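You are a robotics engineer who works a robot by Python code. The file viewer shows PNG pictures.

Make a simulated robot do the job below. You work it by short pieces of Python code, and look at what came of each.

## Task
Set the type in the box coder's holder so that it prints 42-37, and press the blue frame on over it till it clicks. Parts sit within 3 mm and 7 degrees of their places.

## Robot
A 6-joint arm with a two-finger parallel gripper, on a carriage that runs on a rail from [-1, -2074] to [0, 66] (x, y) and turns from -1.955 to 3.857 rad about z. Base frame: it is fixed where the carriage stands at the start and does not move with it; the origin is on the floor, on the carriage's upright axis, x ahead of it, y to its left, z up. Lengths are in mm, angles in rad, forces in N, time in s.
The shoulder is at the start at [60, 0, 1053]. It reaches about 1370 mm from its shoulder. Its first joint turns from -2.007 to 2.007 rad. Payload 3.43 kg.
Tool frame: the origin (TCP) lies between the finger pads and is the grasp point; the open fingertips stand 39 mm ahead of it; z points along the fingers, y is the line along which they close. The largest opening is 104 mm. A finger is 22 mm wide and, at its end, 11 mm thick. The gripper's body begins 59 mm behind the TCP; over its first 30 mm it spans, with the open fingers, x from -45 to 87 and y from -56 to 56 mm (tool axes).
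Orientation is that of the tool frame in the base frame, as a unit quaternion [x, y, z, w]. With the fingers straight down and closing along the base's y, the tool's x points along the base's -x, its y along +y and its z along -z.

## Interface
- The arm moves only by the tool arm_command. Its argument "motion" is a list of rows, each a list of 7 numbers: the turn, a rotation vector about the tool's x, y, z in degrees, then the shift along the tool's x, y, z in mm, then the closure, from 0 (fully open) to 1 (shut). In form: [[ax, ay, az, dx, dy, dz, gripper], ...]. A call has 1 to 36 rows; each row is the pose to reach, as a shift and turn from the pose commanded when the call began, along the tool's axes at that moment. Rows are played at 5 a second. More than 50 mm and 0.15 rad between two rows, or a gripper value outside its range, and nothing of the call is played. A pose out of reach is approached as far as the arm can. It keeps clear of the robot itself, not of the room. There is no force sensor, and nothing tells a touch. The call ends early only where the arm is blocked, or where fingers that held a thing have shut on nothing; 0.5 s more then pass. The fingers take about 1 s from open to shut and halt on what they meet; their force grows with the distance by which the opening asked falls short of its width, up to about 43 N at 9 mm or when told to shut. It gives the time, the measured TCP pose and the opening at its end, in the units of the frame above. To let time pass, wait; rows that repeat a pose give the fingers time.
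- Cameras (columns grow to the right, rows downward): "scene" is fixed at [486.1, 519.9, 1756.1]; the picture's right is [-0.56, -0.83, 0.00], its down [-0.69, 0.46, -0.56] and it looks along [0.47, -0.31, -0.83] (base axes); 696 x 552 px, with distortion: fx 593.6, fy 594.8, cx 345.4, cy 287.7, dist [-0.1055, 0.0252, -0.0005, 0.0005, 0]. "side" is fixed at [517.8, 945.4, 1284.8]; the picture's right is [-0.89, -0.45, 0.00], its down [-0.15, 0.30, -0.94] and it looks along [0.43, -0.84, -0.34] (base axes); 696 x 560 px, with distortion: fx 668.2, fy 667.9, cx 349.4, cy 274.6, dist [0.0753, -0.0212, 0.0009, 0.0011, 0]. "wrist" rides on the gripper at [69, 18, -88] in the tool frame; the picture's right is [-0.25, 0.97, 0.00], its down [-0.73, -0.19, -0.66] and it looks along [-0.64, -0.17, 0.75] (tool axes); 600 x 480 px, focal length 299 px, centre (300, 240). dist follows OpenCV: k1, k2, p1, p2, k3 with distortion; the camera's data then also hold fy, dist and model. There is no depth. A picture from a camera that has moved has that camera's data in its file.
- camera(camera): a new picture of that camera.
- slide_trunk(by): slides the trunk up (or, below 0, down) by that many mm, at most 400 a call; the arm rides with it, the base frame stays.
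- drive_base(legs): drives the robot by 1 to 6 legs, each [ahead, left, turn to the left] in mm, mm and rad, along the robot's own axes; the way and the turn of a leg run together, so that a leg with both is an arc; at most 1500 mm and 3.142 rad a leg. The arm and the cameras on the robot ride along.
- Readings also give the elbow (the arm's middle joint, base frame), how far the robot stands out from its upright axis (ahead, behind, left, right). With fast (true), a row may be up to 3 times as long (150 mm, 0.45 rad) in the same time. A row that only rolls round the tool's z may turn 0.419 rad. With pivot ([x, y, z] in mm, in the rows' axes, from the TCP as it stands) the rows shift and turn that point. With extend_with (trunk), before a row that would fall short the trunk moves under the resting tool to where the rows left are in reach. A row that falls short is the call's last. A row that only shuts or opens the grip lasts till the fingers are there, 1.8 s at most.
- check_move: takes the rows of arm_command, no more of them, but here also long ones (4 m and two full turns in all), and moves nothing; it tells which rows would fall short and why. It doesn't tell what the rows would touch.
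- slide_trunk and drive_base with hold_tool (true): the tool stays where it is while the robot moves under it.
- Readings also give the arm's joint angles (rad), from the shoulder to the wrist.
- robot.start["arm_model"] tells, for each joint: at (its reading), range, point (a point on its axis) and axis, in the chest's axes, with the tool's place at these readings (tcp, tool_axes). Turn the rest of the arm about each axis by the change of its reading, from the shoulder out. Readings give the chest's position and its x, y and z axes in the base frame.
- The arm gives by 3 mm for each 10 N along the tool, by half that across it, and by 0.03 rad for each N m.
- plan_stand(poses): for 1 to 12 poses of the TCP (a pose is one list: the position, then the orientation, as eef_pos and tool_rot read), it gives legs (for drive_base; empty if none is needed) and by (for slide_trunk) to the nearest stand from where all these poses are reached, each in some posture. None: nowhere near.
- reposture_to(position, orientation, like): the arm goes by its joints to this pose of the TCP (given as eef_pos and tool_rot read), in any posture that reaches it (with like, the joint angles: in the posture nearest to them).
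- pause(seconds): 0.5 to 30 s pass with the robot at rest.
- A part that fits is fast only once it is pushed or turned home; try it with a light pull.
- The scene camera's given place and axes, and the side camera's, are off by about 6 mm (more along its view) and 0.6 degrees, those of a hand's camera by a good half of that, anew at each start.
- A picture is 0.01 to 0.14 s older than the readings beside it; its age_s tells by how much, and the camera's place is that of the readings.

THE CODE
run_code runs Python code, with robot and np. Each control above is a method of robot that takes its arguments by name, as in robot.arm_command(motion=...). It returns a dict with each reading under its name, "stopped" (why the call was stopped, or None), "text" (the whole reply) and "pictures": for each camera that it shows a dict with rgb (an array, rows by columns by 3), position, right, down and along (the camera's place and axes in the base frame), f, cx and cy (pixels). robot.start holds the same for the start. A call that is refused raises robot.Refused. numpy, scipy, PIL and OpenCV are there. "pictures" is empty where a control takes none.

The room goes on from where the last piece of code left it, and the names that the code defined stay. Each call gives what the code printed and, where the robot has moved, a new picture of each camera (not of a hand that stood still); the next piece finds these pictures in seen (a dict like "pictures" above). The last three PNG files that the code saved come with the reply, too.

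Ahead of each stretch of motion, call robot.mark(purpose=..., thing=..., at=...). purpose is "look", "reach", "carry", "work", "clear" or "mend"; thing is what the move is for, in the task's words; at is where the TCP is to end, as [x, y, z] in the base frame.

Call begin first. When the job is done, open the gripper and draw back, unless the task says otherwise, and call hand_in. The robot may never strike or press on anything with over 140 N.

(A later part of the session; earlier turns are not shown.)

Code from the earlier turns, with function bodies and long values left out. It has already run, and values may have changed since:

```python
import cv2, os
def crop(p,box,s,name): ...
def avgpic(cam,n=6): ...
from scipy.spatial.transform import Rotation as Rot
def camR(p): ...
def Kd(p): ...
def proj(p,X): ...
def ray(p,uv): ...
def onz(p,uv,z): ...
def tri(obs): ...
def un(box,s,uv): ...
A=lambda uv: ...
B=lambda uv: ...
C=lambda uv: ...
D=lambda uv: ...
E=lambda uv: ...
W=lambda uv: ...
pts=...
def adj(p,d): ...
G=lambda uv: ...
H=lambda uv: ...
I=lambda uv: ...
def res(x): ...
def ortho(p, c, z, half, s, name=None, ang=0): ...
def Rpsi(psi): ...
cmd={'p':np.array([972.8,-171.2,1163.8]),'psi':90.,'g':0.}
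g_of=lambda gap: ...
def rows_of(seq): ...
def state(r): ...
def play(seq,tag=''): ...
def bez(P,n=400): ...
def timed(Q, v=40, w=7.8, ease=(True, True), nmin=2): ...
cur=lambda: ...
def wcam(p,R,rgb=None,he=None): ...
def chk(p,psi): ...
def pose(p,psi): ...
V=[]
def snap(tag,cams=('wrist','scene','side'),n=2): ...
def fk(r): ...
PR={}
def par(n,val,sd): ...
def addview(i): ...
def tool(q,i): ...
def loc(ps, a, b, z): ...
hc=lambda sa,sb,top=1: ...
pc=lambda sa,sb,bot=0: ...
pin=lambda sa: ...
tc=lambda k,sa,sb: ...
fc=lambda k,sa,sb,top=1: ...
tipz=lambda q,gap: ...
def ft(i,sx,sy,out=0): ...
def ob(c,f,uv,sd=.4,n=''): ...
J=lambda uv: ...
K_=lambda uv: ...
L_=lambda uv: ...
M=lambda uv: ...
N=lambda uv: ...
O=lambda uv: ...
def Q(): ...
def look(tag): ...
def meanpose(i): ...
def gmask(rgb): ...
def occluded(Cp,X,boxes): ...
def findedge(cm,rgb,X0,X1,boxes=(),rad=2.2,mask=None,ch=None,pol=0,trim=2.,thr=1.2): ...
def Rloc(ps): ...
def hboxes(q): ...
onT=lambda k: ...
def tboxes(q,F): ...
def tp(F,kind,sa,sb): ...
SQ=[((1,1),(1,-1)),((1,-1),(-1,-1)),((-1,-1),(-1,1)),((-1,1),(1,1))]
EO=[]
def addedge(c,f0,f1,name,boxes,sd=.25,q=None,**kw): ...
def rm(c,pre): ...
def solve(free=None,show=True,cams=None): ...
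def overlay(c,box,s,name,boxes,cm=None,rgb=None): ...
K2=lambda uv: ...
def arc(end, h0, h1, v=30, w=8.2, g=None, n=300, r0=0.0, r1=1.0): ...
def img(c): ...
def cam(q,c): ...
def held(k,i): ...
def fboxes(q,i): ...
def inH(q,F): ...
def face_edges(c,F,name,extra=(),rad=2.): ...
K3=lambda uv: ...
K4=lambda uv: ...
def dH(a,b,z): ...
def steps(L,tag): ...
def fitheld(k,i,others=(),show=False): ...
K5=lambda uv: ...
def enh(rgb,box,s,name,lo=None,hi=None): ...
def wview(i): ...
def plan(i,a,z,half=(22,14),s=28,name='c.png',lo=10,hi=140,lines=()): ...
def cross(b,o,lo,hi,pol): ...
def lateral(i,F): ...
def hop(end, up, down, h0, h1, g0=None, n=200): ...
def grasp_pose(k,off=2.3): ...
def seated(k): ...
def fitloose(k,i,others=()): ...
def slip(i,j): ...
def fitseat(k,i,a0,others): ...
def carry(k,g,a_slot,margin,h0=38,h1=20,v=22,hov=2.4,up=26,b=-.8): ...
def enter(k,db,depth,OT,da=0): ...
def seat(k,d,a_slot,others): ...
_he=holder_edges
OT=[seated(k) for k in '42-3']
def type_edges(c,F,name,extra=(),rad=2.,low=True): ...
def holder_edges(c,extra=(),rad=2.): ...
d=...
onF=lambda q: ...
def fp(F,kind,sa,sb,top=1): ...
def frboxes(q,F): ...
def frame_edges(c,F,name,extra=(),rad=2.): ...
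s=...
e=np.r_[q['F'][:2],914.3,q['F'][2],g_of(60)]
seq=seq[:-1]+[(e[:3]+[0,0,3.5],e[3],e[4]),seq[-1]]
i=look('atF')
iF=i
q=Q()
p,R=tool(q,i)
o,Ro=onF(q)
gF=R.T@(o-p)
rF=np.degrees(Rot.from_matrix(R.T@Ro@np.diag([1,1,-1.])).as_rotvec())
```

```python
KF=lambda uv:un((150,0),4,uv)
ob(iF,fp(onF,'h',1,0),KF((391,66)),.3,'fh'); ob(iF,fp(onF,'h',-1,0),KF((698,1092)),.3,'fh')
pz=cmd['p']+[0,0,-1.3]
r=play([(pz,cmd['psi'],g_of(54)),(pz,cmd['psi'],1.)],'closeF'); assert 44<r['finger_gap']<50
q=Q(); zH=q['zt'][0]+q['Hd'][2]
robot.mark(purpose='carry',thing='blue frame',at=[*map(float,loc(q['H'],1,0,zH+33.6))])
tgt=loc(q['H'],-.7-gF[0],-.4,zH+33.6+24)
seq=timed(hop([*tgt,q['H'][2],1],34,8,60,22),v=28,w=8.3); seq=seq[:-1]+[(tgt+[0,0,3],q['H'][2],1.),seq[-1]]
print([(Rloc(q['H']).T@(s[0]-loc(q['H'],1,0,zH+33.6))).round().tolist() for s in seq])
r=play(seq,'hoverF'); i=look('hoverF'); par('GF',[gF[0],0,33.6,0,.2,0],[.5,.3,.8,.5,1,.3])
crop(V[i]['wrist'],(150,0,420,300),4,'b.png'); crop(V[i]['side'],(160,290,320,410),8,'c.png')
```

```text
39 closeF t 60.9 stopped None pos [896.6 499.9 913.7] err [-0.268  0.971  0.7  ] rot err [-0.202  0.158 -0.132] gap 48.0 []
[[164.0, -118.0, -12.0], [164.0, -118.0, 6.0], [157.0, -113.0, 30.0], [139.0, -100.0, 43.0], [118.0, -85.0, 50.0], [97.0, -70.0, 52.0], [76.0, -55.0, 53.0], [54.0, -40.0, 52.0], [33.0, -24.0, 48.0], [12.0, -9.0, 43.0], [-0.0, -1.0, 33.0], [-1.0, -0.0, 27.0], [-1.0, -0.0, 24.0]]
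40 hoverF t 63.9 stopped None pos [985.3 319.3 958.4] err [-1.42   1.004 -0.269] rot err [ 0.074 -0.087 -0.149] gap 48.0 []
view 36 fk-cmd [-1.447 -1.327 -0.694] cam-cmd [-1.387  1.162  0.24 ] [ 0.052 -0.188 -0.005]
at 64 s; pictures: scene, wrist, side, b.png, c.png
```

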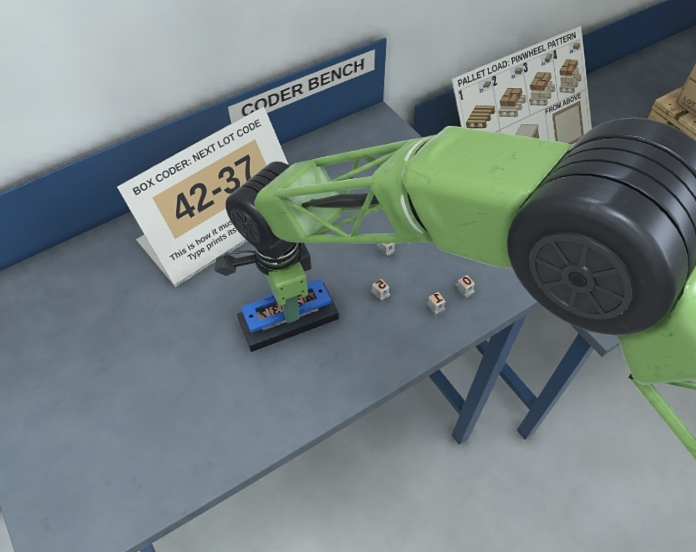

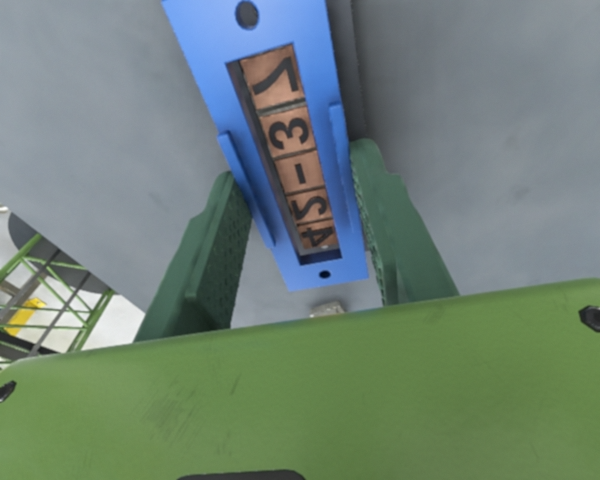

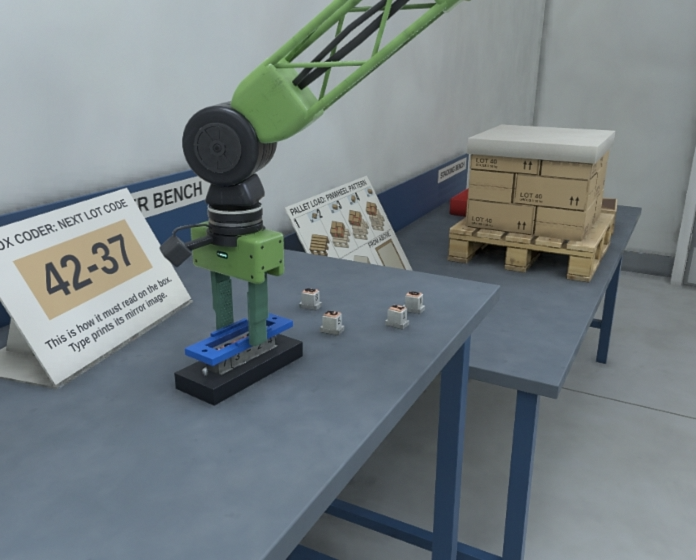

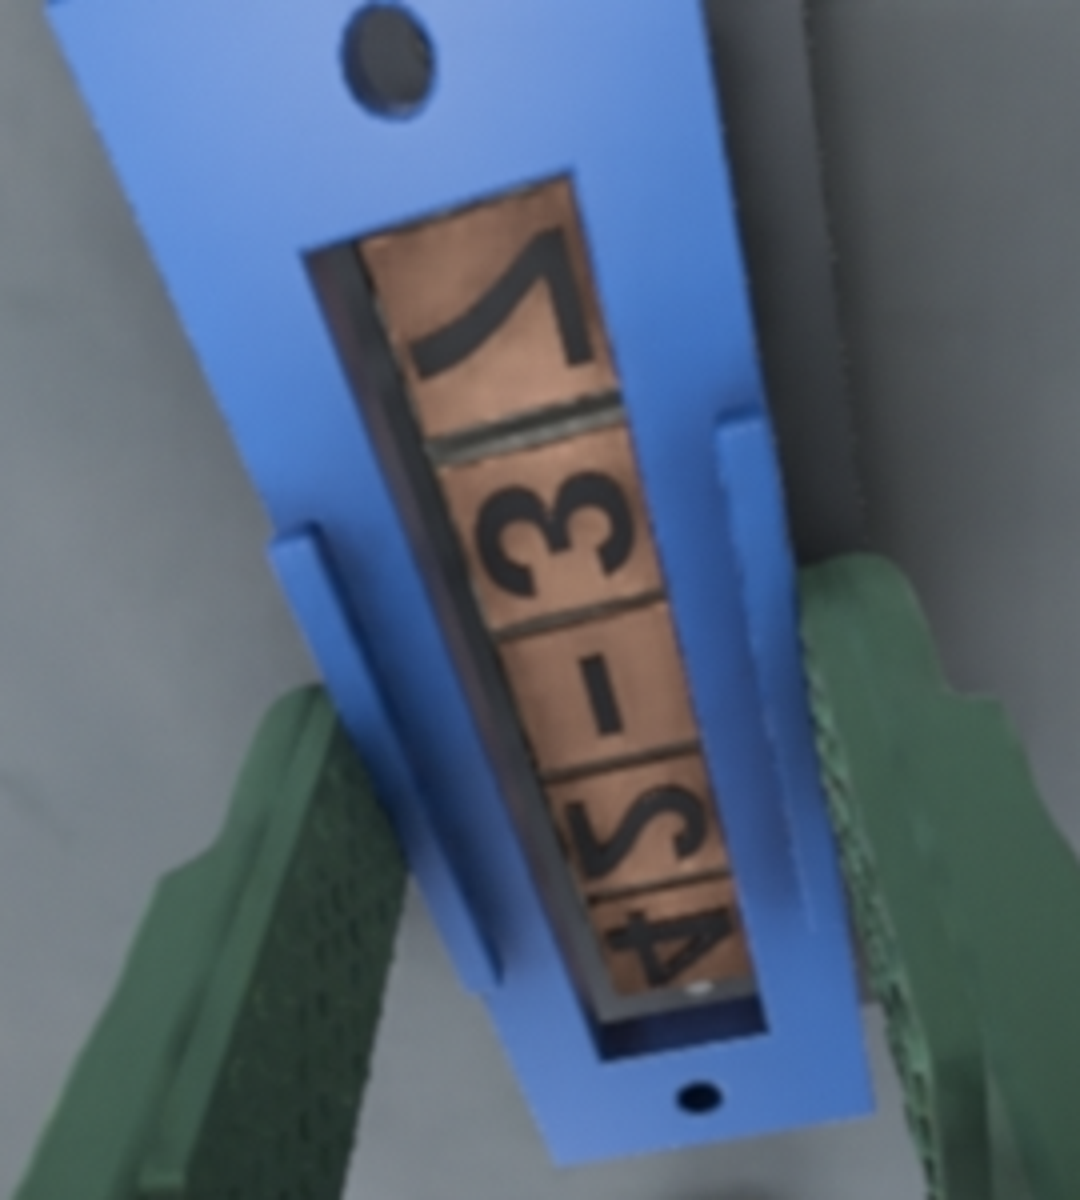

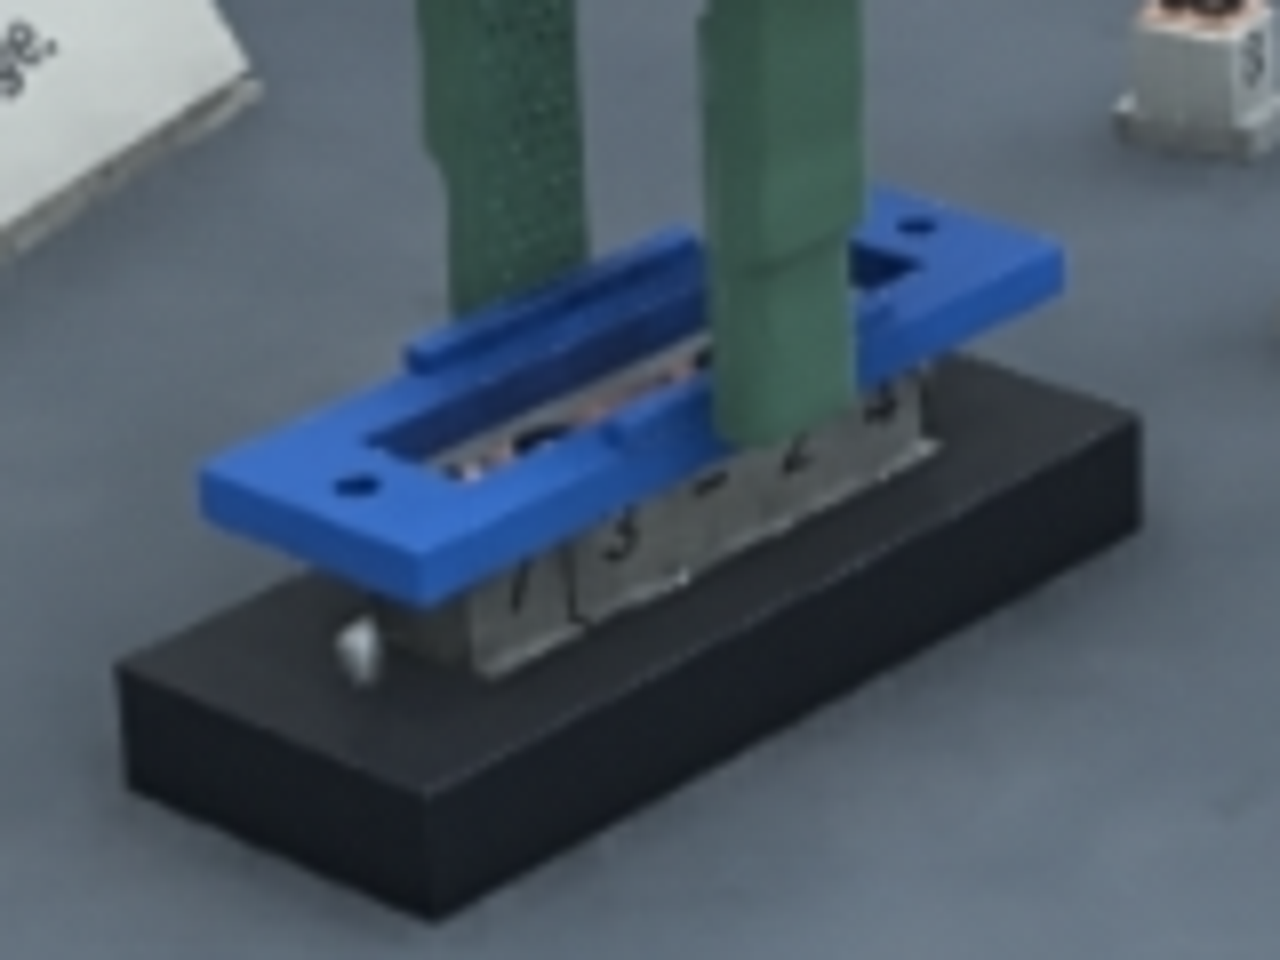

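```python
def fitframe(i,rad0=4,key='F'):
    meanpose(i); F=held(key,i); ks='42-37'; sv='side:%d'%i
    for it in range(4):
        q=Q(); fb=fboxes(q,i); fr=frboxes(q,F); tb=[b for k in ks for b in tboxes(q,seated(k))]; rad=(rad0,3,2,2)[it]
        frame_edges(i,F,'GF',fb+tb,rad=rad); rm(i,'GFwb0'); frame_edges(sv,F,'GF',fb+tb,rad=1.8); rm(sv,'GFw')
        holder_edges(i,fb+fr+tb,rad=rad); rm(i,'S')
        for k in ks:
            Fk=seated(k); addedge(i,tp(Fk,'r',1,-1),tp(Fk,'r',-1,-1),'S'+k+'l',fb+fr,ch=(1,-.5,-.5),pol=-1,rad=rad,sd=.35)
            addedge(i,tp(Fk,'r',-1,1),tp(Fk,'r',1,1),'S'+k+'r',fb+[(c,R,np.array(h)+.8) for c,R,h in fr],ch=(1,-.5,-.5),pol=-1,rad=2,sd=.35)
            addedge(i,tp(Fk,'r',-1,-1),tp(Fk,'r',-1,1),'S'+k+'f',fb+fr,ch=(1,0,-1),pol=-1,rad=min(rad,2.5),sd=.4)
            if k in '37': addedge(i,tp(Fk,'r',1,1),tp(Fk,'r',1,-1),'S'+k+'n',fb+[(c,R,np.array(h)+.8) for c,R,h in fr],ch=(1,0,-1),pol=-1,rad=min(rad,2.5),sd=.4)
        solve(['v%d'%i,'G'+key],cams=[i,sv],show=it==3)
    q=Q(); print('in holder',*inH(q,F),'tool-cmd',Rloc(q['H']).T@(tool(q,i)[0]-cmd['p']),[o[4] for o in EO if o[0]==i][::2])
    overlay(i,(190,0,400,300),4.5,'a.png',hboxes(q)+frboxes(q,F)+fboxes(q,i)+tb); return inH(q,F)
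d=fitframe(36); q=Q(); print({k:q['S'+k].round(2) for k in '42-37'})
overlay('side:36',(160,290,320,410),8,'b.png',hboxes(q)+frboxes(q,held('F',36))+fboxes(q,36)+[b for k in '42-37' for b in tboxes(q,seated(k))]); os.remove('c.png')
```

```text
v36 [ 0.53 -0.05  0.01 -0.07 -0.02  0.02] +- [0.09 0.11 0.17 0.09 0.09 0.07]
GF [-0.84 -0.23 33.57 -0.01  0.28  0.01] +- [0.07 0.07 0.15 0.28 0.11 0.07]
rms 0.9 52 [(36, 'GFwb-10', -0.9)]
in holder [-0.408 -1.372 24.002] [-0.108 -0.309 -0.139] tool-cmd [ 0.057 -0.818 -0.023] ['GFws10', 'GFos0-1', 'GFwt0-1', 'GFos-10', 'GFwt-10', 'GFwb-10', 'GFos01', 'GFws01', 'Hos01', 'S4l', 'S4f', 'S2l', 'S2f', 'S-l', 'S-f', 'S3l', 'S3f', 'S3n', 'S7l', 'S7f']
{'4': array([-41.19,  -0.47,   0.17]), '2': array([-21.35,  -0.66,  -0.03]), '-': array([-1.83, -0.58, -0.04]), '3': array([17.93, -0.57, -0.19]), '7': array([39.33, -0.59,  0.06])}
at 64 s; pictures: a.png, b.png
```

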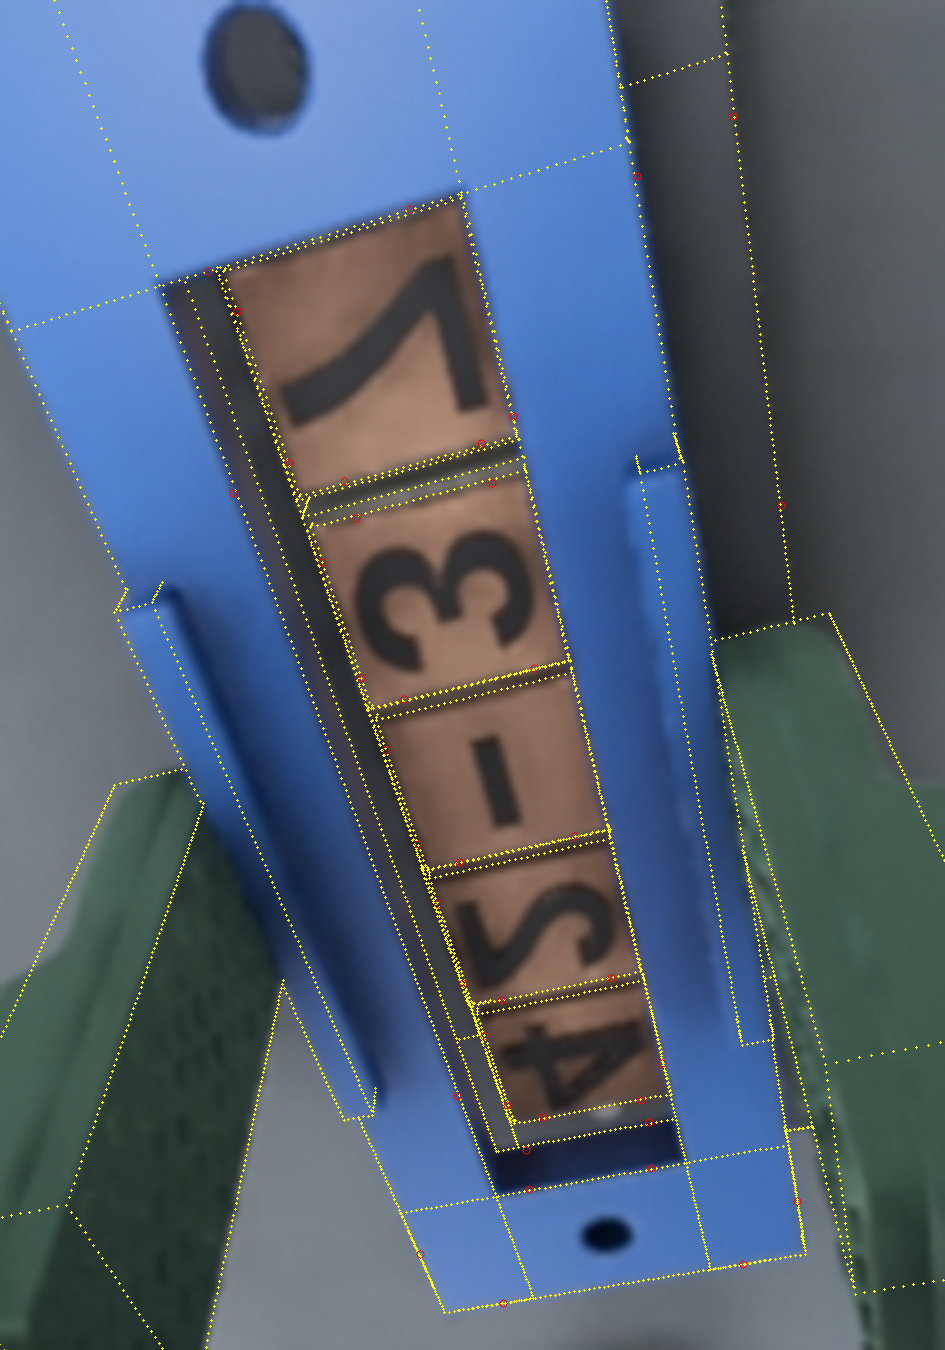

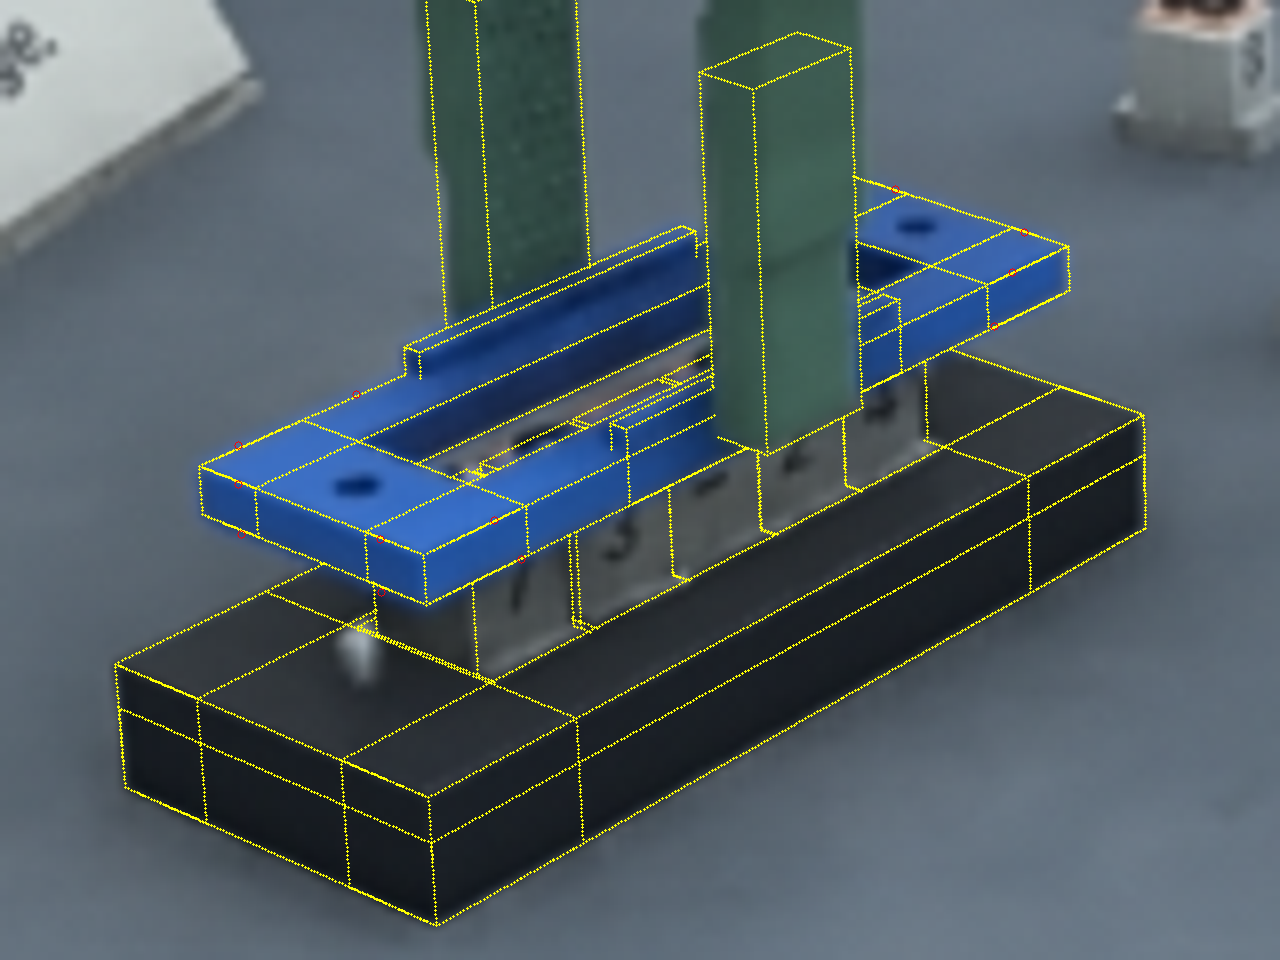

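```python
r=steps([(-.4,.6,-1.8),(-.5,.8,-3.8)],'centreF'); i=look('centreF'); d=fitframe(i); os.remove('b.png')
```

```text
41 centreF t 64.7 stopped None pos [987.2 317.5 954.3] err [-0.231 -0.176 -0.569] rot err [ 0.061 -0.249 -0.149] gap 48.0 []
view 37 fk-cmd [-1.019 -0.176 -0.015] cam-cmd [-0.481  1.051 -0.947] [ 0.103 -0.248  0.015]
v37 [-0.24 -0.05  0.25 -0.1   0.02 -0.12] +- [0.09 0.11 0.17 0.1  0.09 0.07]
GF [-0.8  -0.22 33.57 -0.03  0.41  0.05] +- [0.07 0.07 0.15 0.29 0.12 0.07]
rms 1.18 54 [(37, 'GFwb-10', 1.3), (37, 'GFwb-10', 0.9), (37, 'S4r', -0.9)]
in holder [-0.883 -0.443 20.178] [-0.275 -0.446 -0.226] tool-cmd [ 0.031 -0.734 -0.048] ['GFws10', 'GFos0-1', 'GFwt0-1', 'GFos-10', 'GFwt-10', 'GFwb-10', 'GFos01', 'GFws01', 'Hos01', 'S4l', 'S4r', 'S4f', 'S2l', 'S2f', 'S-l', 'S-f', 'S3l', 'S3f', 'S3n', 'S7l', 'S7f']
at 65 s; pictures: scene, wrist, side, a.png
```

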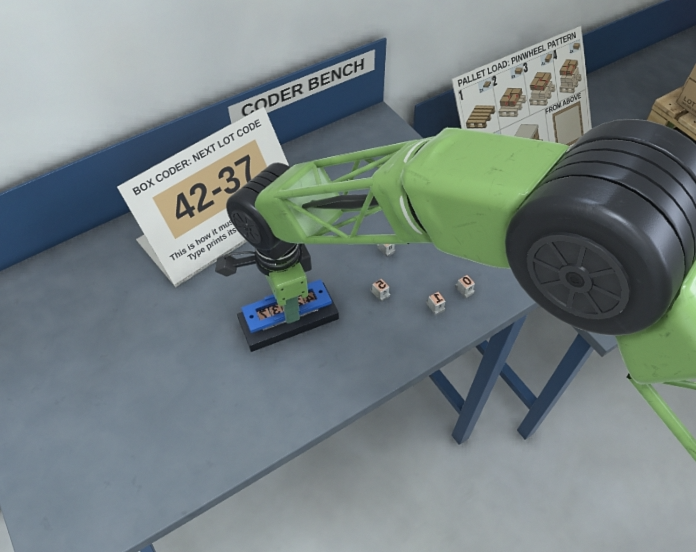

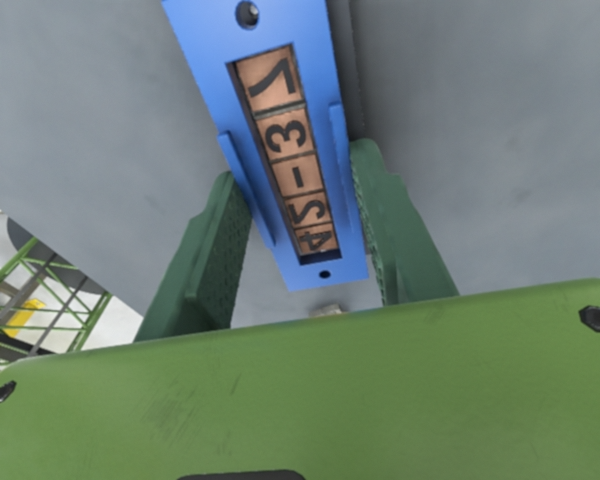

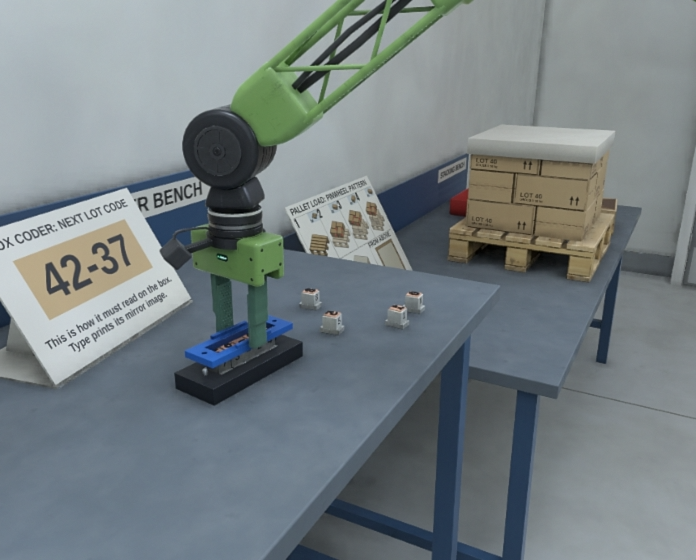

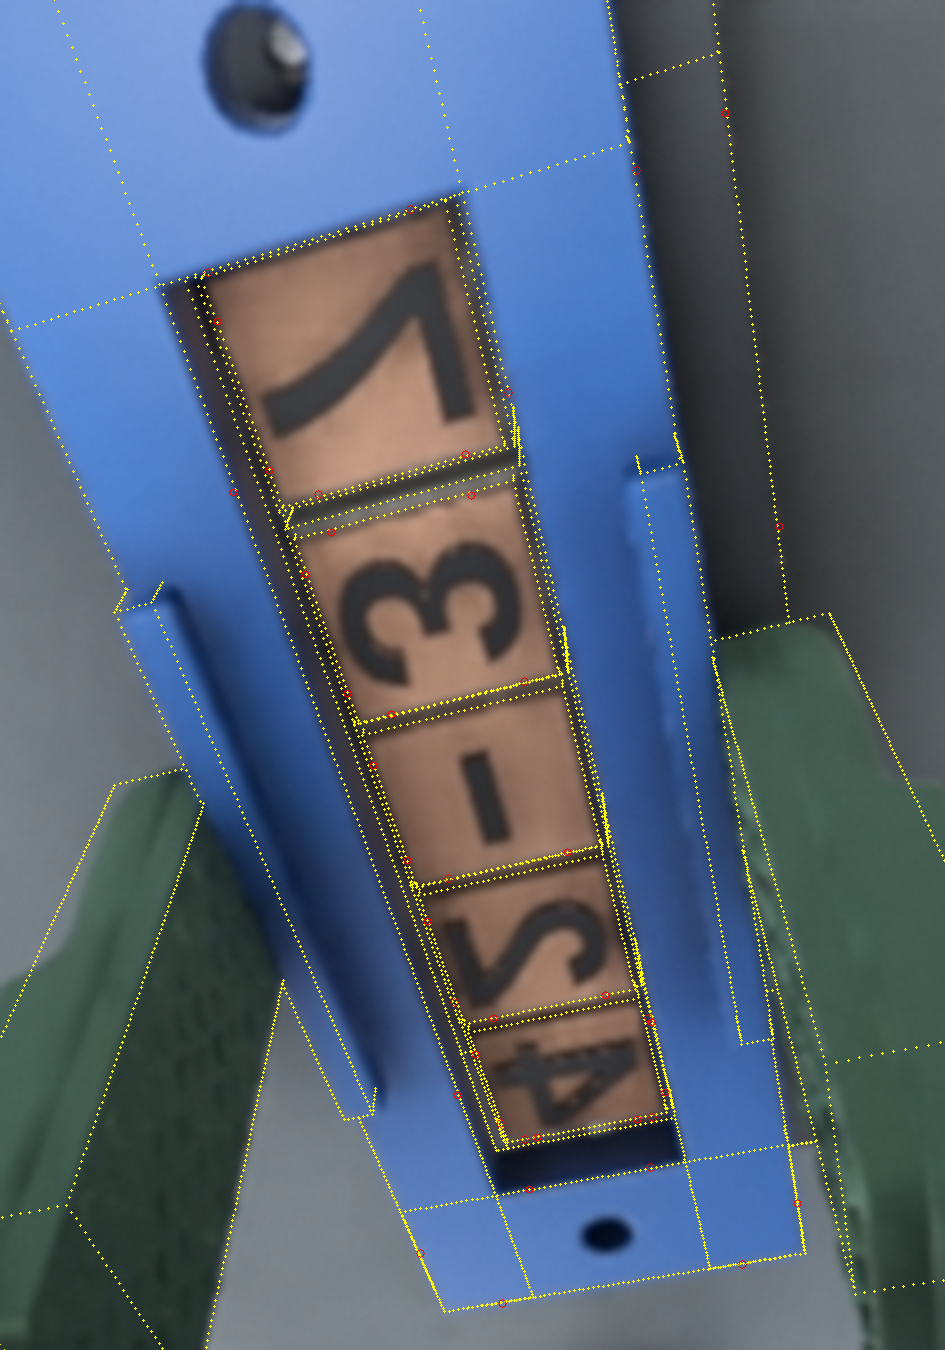

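```python
r=steps([(0,0,-1.2,.15),(0,0,-2.5,.15),(0,0,-4,.15),(0,0,-6,.15)],'enterF'); i=look('enterF'); d=fitframe(i); crop(V[i]['side'],(160,290,320,410),8,'c.png')
```

```text
42 enterF t 65.7 stopped None pos [987.7 317.8 949.4] err [0.269 0.124 0.531] rot err [ 0.223 -0.261 -0.299] gap 48.0 []
view 38 fk-cmd [0.12  0.114 0.031] cam-cmd [ 1.786 -0.357  0.029] [ 0.118 -0.263 -0.274]
v38 [-0.33 -0.13 -0.49 -0.13 -0.06 -0.09] +- [0.09 0.11 0.2  0.11 0.1  0.08]
GF [-0.72 -0.16 33.32  0.05  0.37  0.01] +- [0.07 0.06 0.16 0.29 0.12 0.06]
rms 1.92 56 [(38, 'S4r', -1.1), (38, 'S2r', -1.2), (38, 'S2r', -1.2), (38, 'S-l', -1.4), (38, 'S-r', -1.2), (38, 'S-r', -1.3), (38, 'S3l', -1.6), (38, 'S3l', -1.3), (38, 'S3r', -1.5), (38, 'S3r', -1.4)]
in holder [-0.948  0.915 14.404] [-0.215 -0.451 -0.235] tool-cmd [-0.135  0.516 -0.077] ['GFws10', 'GFos0-1', 'GFwt0-1', 'GFos-10', 'GFwt-10', 'GFos01', 'GFws01', 'Hos01', 'S4l', 'S4r', 'S4f', 'S2l', 'S2r', 'S2f', 'S-l', 'S-r', 'S-f', 'S3l', 'S3r', 'S3f', 'S3n', 'S7f']
at 66 s; pictures: scene, wrist, side, a.png, c.png
```

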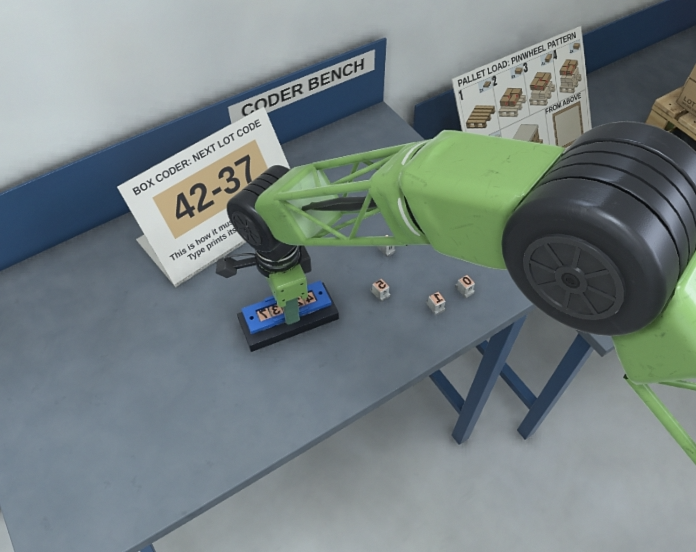

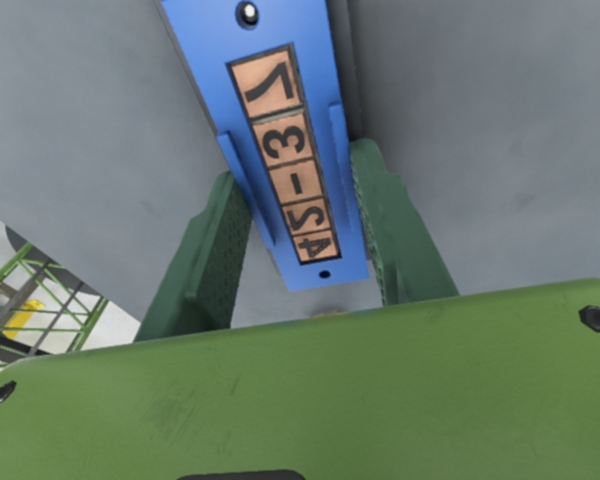

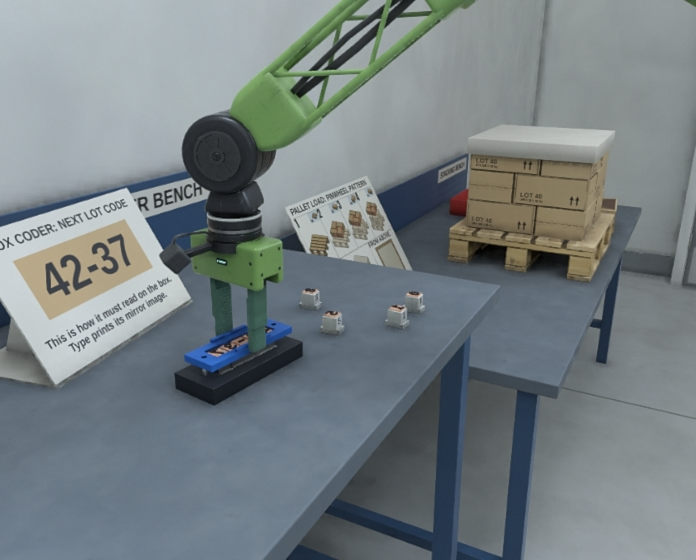

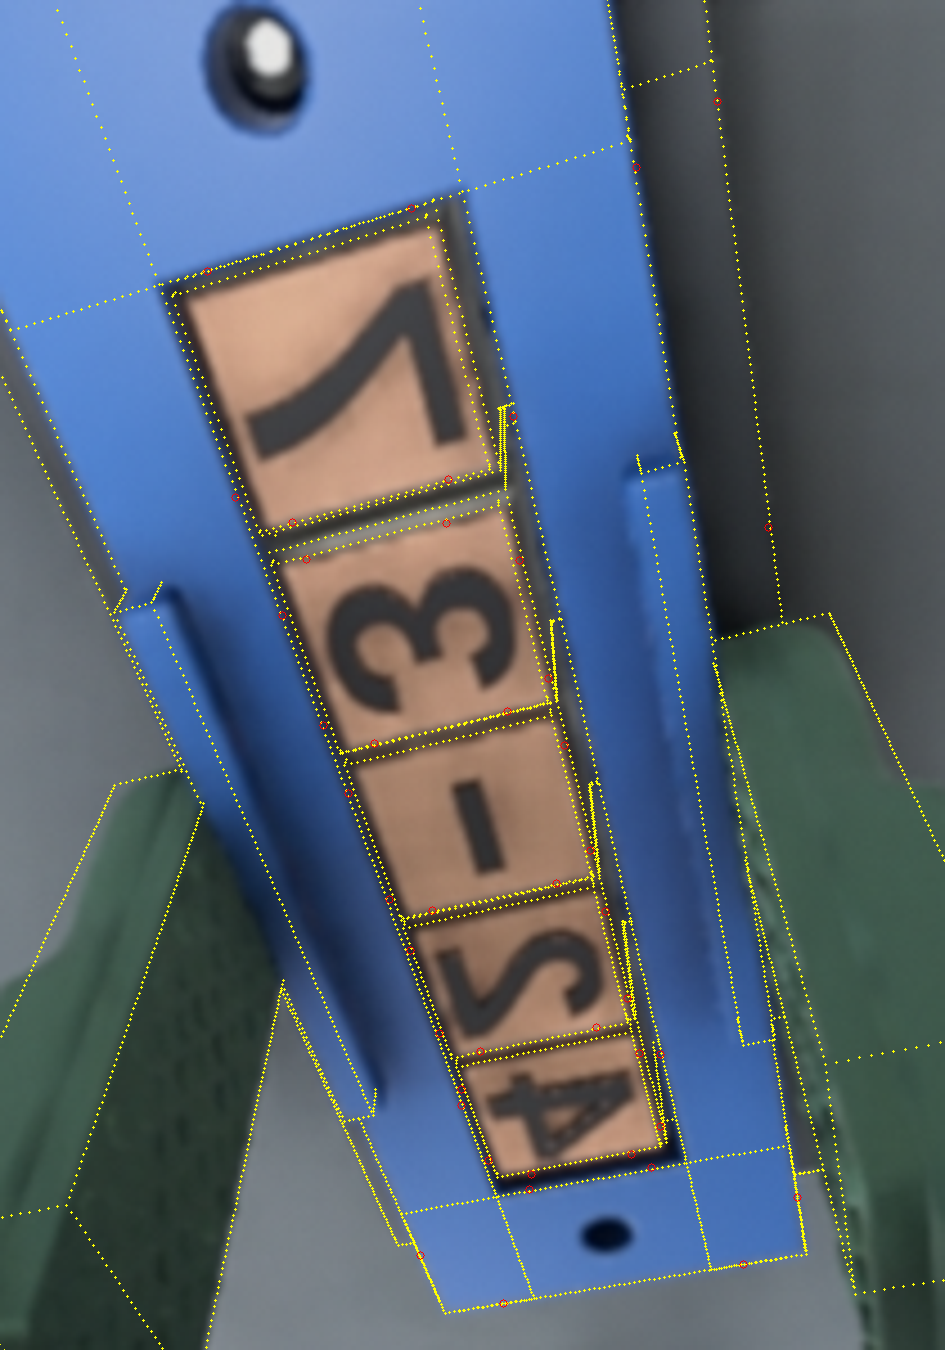

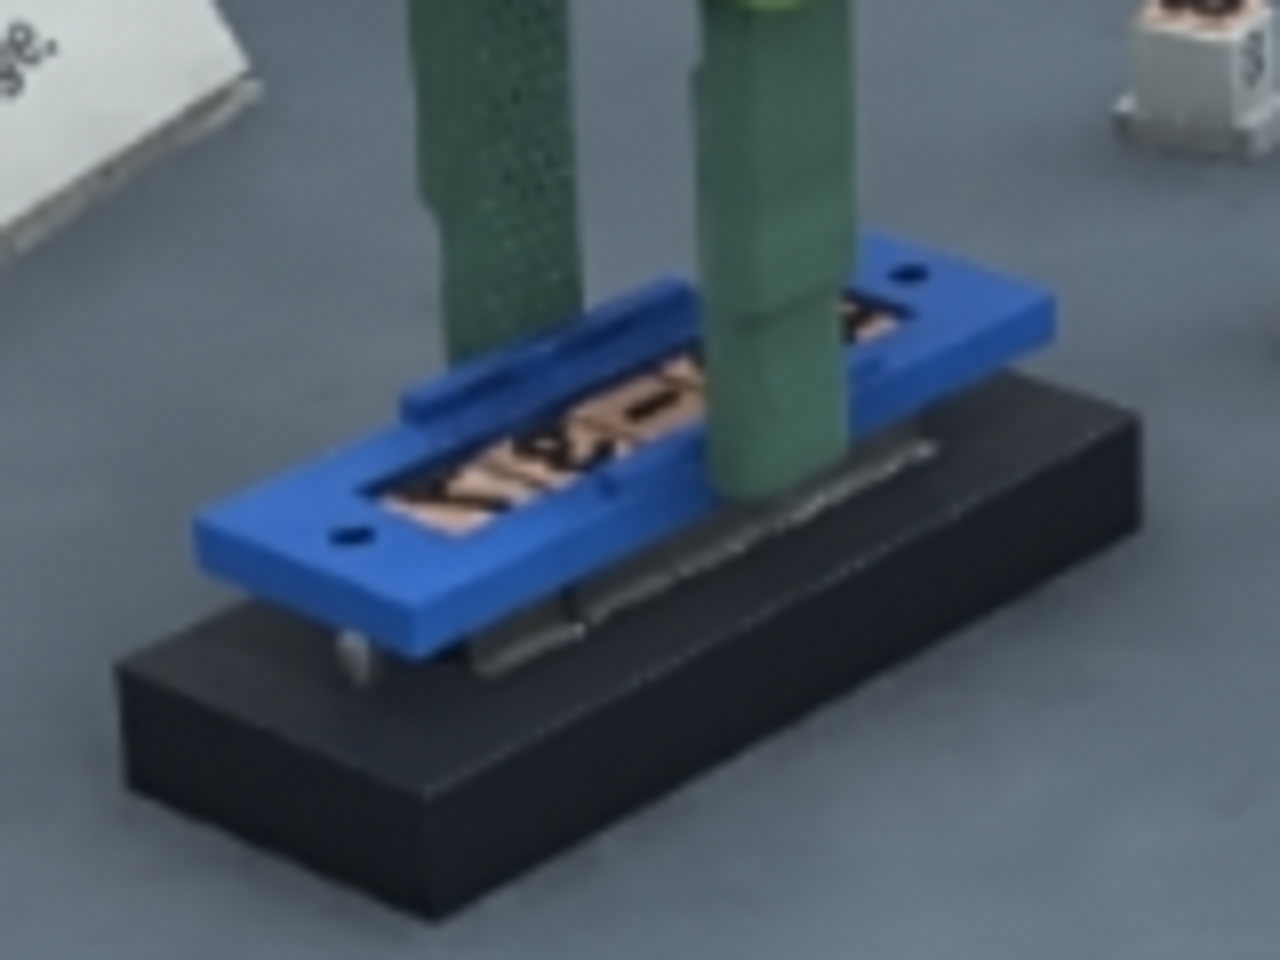

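```python
def pinblob(i):
    a=img(i).astype(float).min(2)[4:29,237:259]; m=np.clip(a-(a.max()*.75),0,None)*(img(i)[4:29,237:259,0]>.85*img(i)[4:29,237:259,2]); yy,xx=np.mgrid[4:29,237:259]; return np.array([(m*xx).sum(),(m*yy).sum()])/m.sum()
def refit(i):
    fitframe(i); ob(i,pin(1),pinblob(i),.3,'pin1')
    for k in '42-37': PR['S'+k][1]=PR['S'+k][0].copy(); PR['S'+k][2]=np.array([.25,.5,.5])
    solve(['v%d'%i,'GF']+['S'+k for k in '42-37'],cams=[i,'side:%d'%i]); q=Q(); d=inH(q,held('F',i)); print('frame',*d,'tool-cmd',Rloc(q['H']).T@(tool(q,i)[0]-cmd['p'])); return d
d,an=refit(38)
da,db=-.1-d[0],-.1-d[1]
r=steps([(da*.5,db*.5,-2.5,.1),(da,db,-5.2,.1)],'pinsF'); i=look('pinsF'); d,an=refit(i); crop(V[i]['side'],(160,290,320,410),8,'c.png')
```

```text
v38 [-0.33 -0.13 -0.48 -0.13 -0.06 -0.08] +- [0.09 0.11 0.2  0.11 0.1  0.08]
GF [-0.72 -0.16 33.32  0.04  0.37  0.01] +- [0.07 0.06 0.16 0.29 0.12 0.06]
rms 1.92 56 [(38, 'S4r', -1.1), (38, 'S2r', -1.2), (38, 'S2r', -1.2), (38, 'S-l', -1.4), (38, 'S-r', -1.2), (38, 'S-r', -1.3), (38, 'S3l', -1.6), (38, 'S3l', -1.3), (38, 'S3r', -1.5), (38, 'S3r', -1.4)]
in holder [-0.951  0.916 14.405] [-0.214 -0.447 -0.239] tool-cmd [-0.133  0.52  -0.073] ['GFws10', 'GFos0-1', 'GFwt0-1', 'GFos-10', 'GFwt-10', 'GFos01', 'GFws01', 'Hos01', 'S4l', 'S4r', 'S4f', 'S2l', 'S2r', 'S2f', 'S-l', 'S-r', 'S-f', 'S3l', 'S3r', 'S3f', 'S3n', 'S7f']
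v38 [-0.2   0.04 -0.37 -0.09 -0.04  0.06] +- [0.12 0.1  0.18 0.1  0.1  0.09]
GF [-0.74 -0.17 33.36  0.02  0.35  0.01] +- [0.07 0.06 0.15 0.28 0.11 0.06]
S4 [-41.4   -0.25   0.29] +- [0.2  0.2  0.47]
S2 [-21.14  -0.35   0.01] +- [0.18 0.19 0.46]
S- [-1.5  -0.43 -0.  ] +- [0.17 0.22 0.46]
S3 [17.95 -0.47 -0.13] +- [0.12 0.24 0.44]
S7 [39.54 -0.59  0.08] +- [0.12 0.5  0.43]
rms 1.83 58 [(38, 'S4r', -1.0), (38, 'S-l', -1.6), (38, 'S-l', -1.0), (38, 'S-r', -1.1), (38, 'S-r', -1.1), (38, 'S3l', -1.8), (38, 'S3l', -1.5), (38, 'S3r', -1.4), (38, 'S3r', -1.2)]
frame [-0.758  0.996 14.478] [-0.071 -0.463 -0.241] tool-cmd [0.053 0.615 0.038]
43 pinsF t 66.6 stopped None pos [987.8 319.1 944.6] err [1.348 0.601 0.931] rot err [ 0.149 -0.174  0.085] gap 48.0 []
view 39 fk-cmd [ 0.414 -1.035  0.473] cam-cmd [-0.123  0.942 -0.867] [ 0.124 -0.244  0.198]
v39 [-0.55  0.17 -0.23 -0.13 -0.43  0.17] +- [0.1  0.08 0.15 0.1  0.18 0.06]
GF [-0.75 -0.18 33.49  0.24  0.23  0.02] +- [0.07 0.07 0.16 0.3  0.12 0.07]
rms 1.44 62 [(39, 'GFwt0-1', -1.3), (39, 'Hos0-1', -1.7)]
in holder [ 0.155 -0.457  9.272] [ 0.522 -0.355 -0.4  ] tool-cmd [0.311 0.042 0.164] ['GFws10', 'GFos0-1', 'GFwt0-1', 'GFos-10', 'GFos01', 'GFws01', 'Hos0-1', 'Hos01', 'S4l', 'S4r', 'S4f', 'S2l', 'S2r', 'S2f', 'S-l', 'S-r', 'S-f', 'S3l', 'S3r', 'S3f', 'S3n', 'S7l', 'S7r', 'S7f', 'S7n']
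v39 [-0.15 -0.15 -0.74 -0.19 -0.06  0.01] +- [0.1  0.1  0.14 0.11 0.1  0.07]
GF [-0.7  -0.15 33.3   0.1   0.33  0.04] +- [0.07 0.07 0.15 0.29 0.11 0.06]
S4 [-41.16  -0.18   0.29] +- [0.2  0.15 0.45]
S2 [-21.13  -0.17  -0.08] +- [0.17 0.14 0.44]
S- [-1.49  0.01  0.07] +- [0.15 0.11 0.4 ]
S3 [17.97  0.07 -0.38] +- [0.12 0.1  0.38]
S7 [39.29  0.05 -0.03] +- [0.12 0.09 0.36]
rms 1.01 64 [(39, 'GFwt0-1', -1.2)]
frame [-0.118 -0.186  8.954] [ 0.34  -0.335 -0.179] tool-cmd [ 0.061  0.488 -0.347]
at 67 s; pictures: scene, wrist, side, a.png, c.png
```

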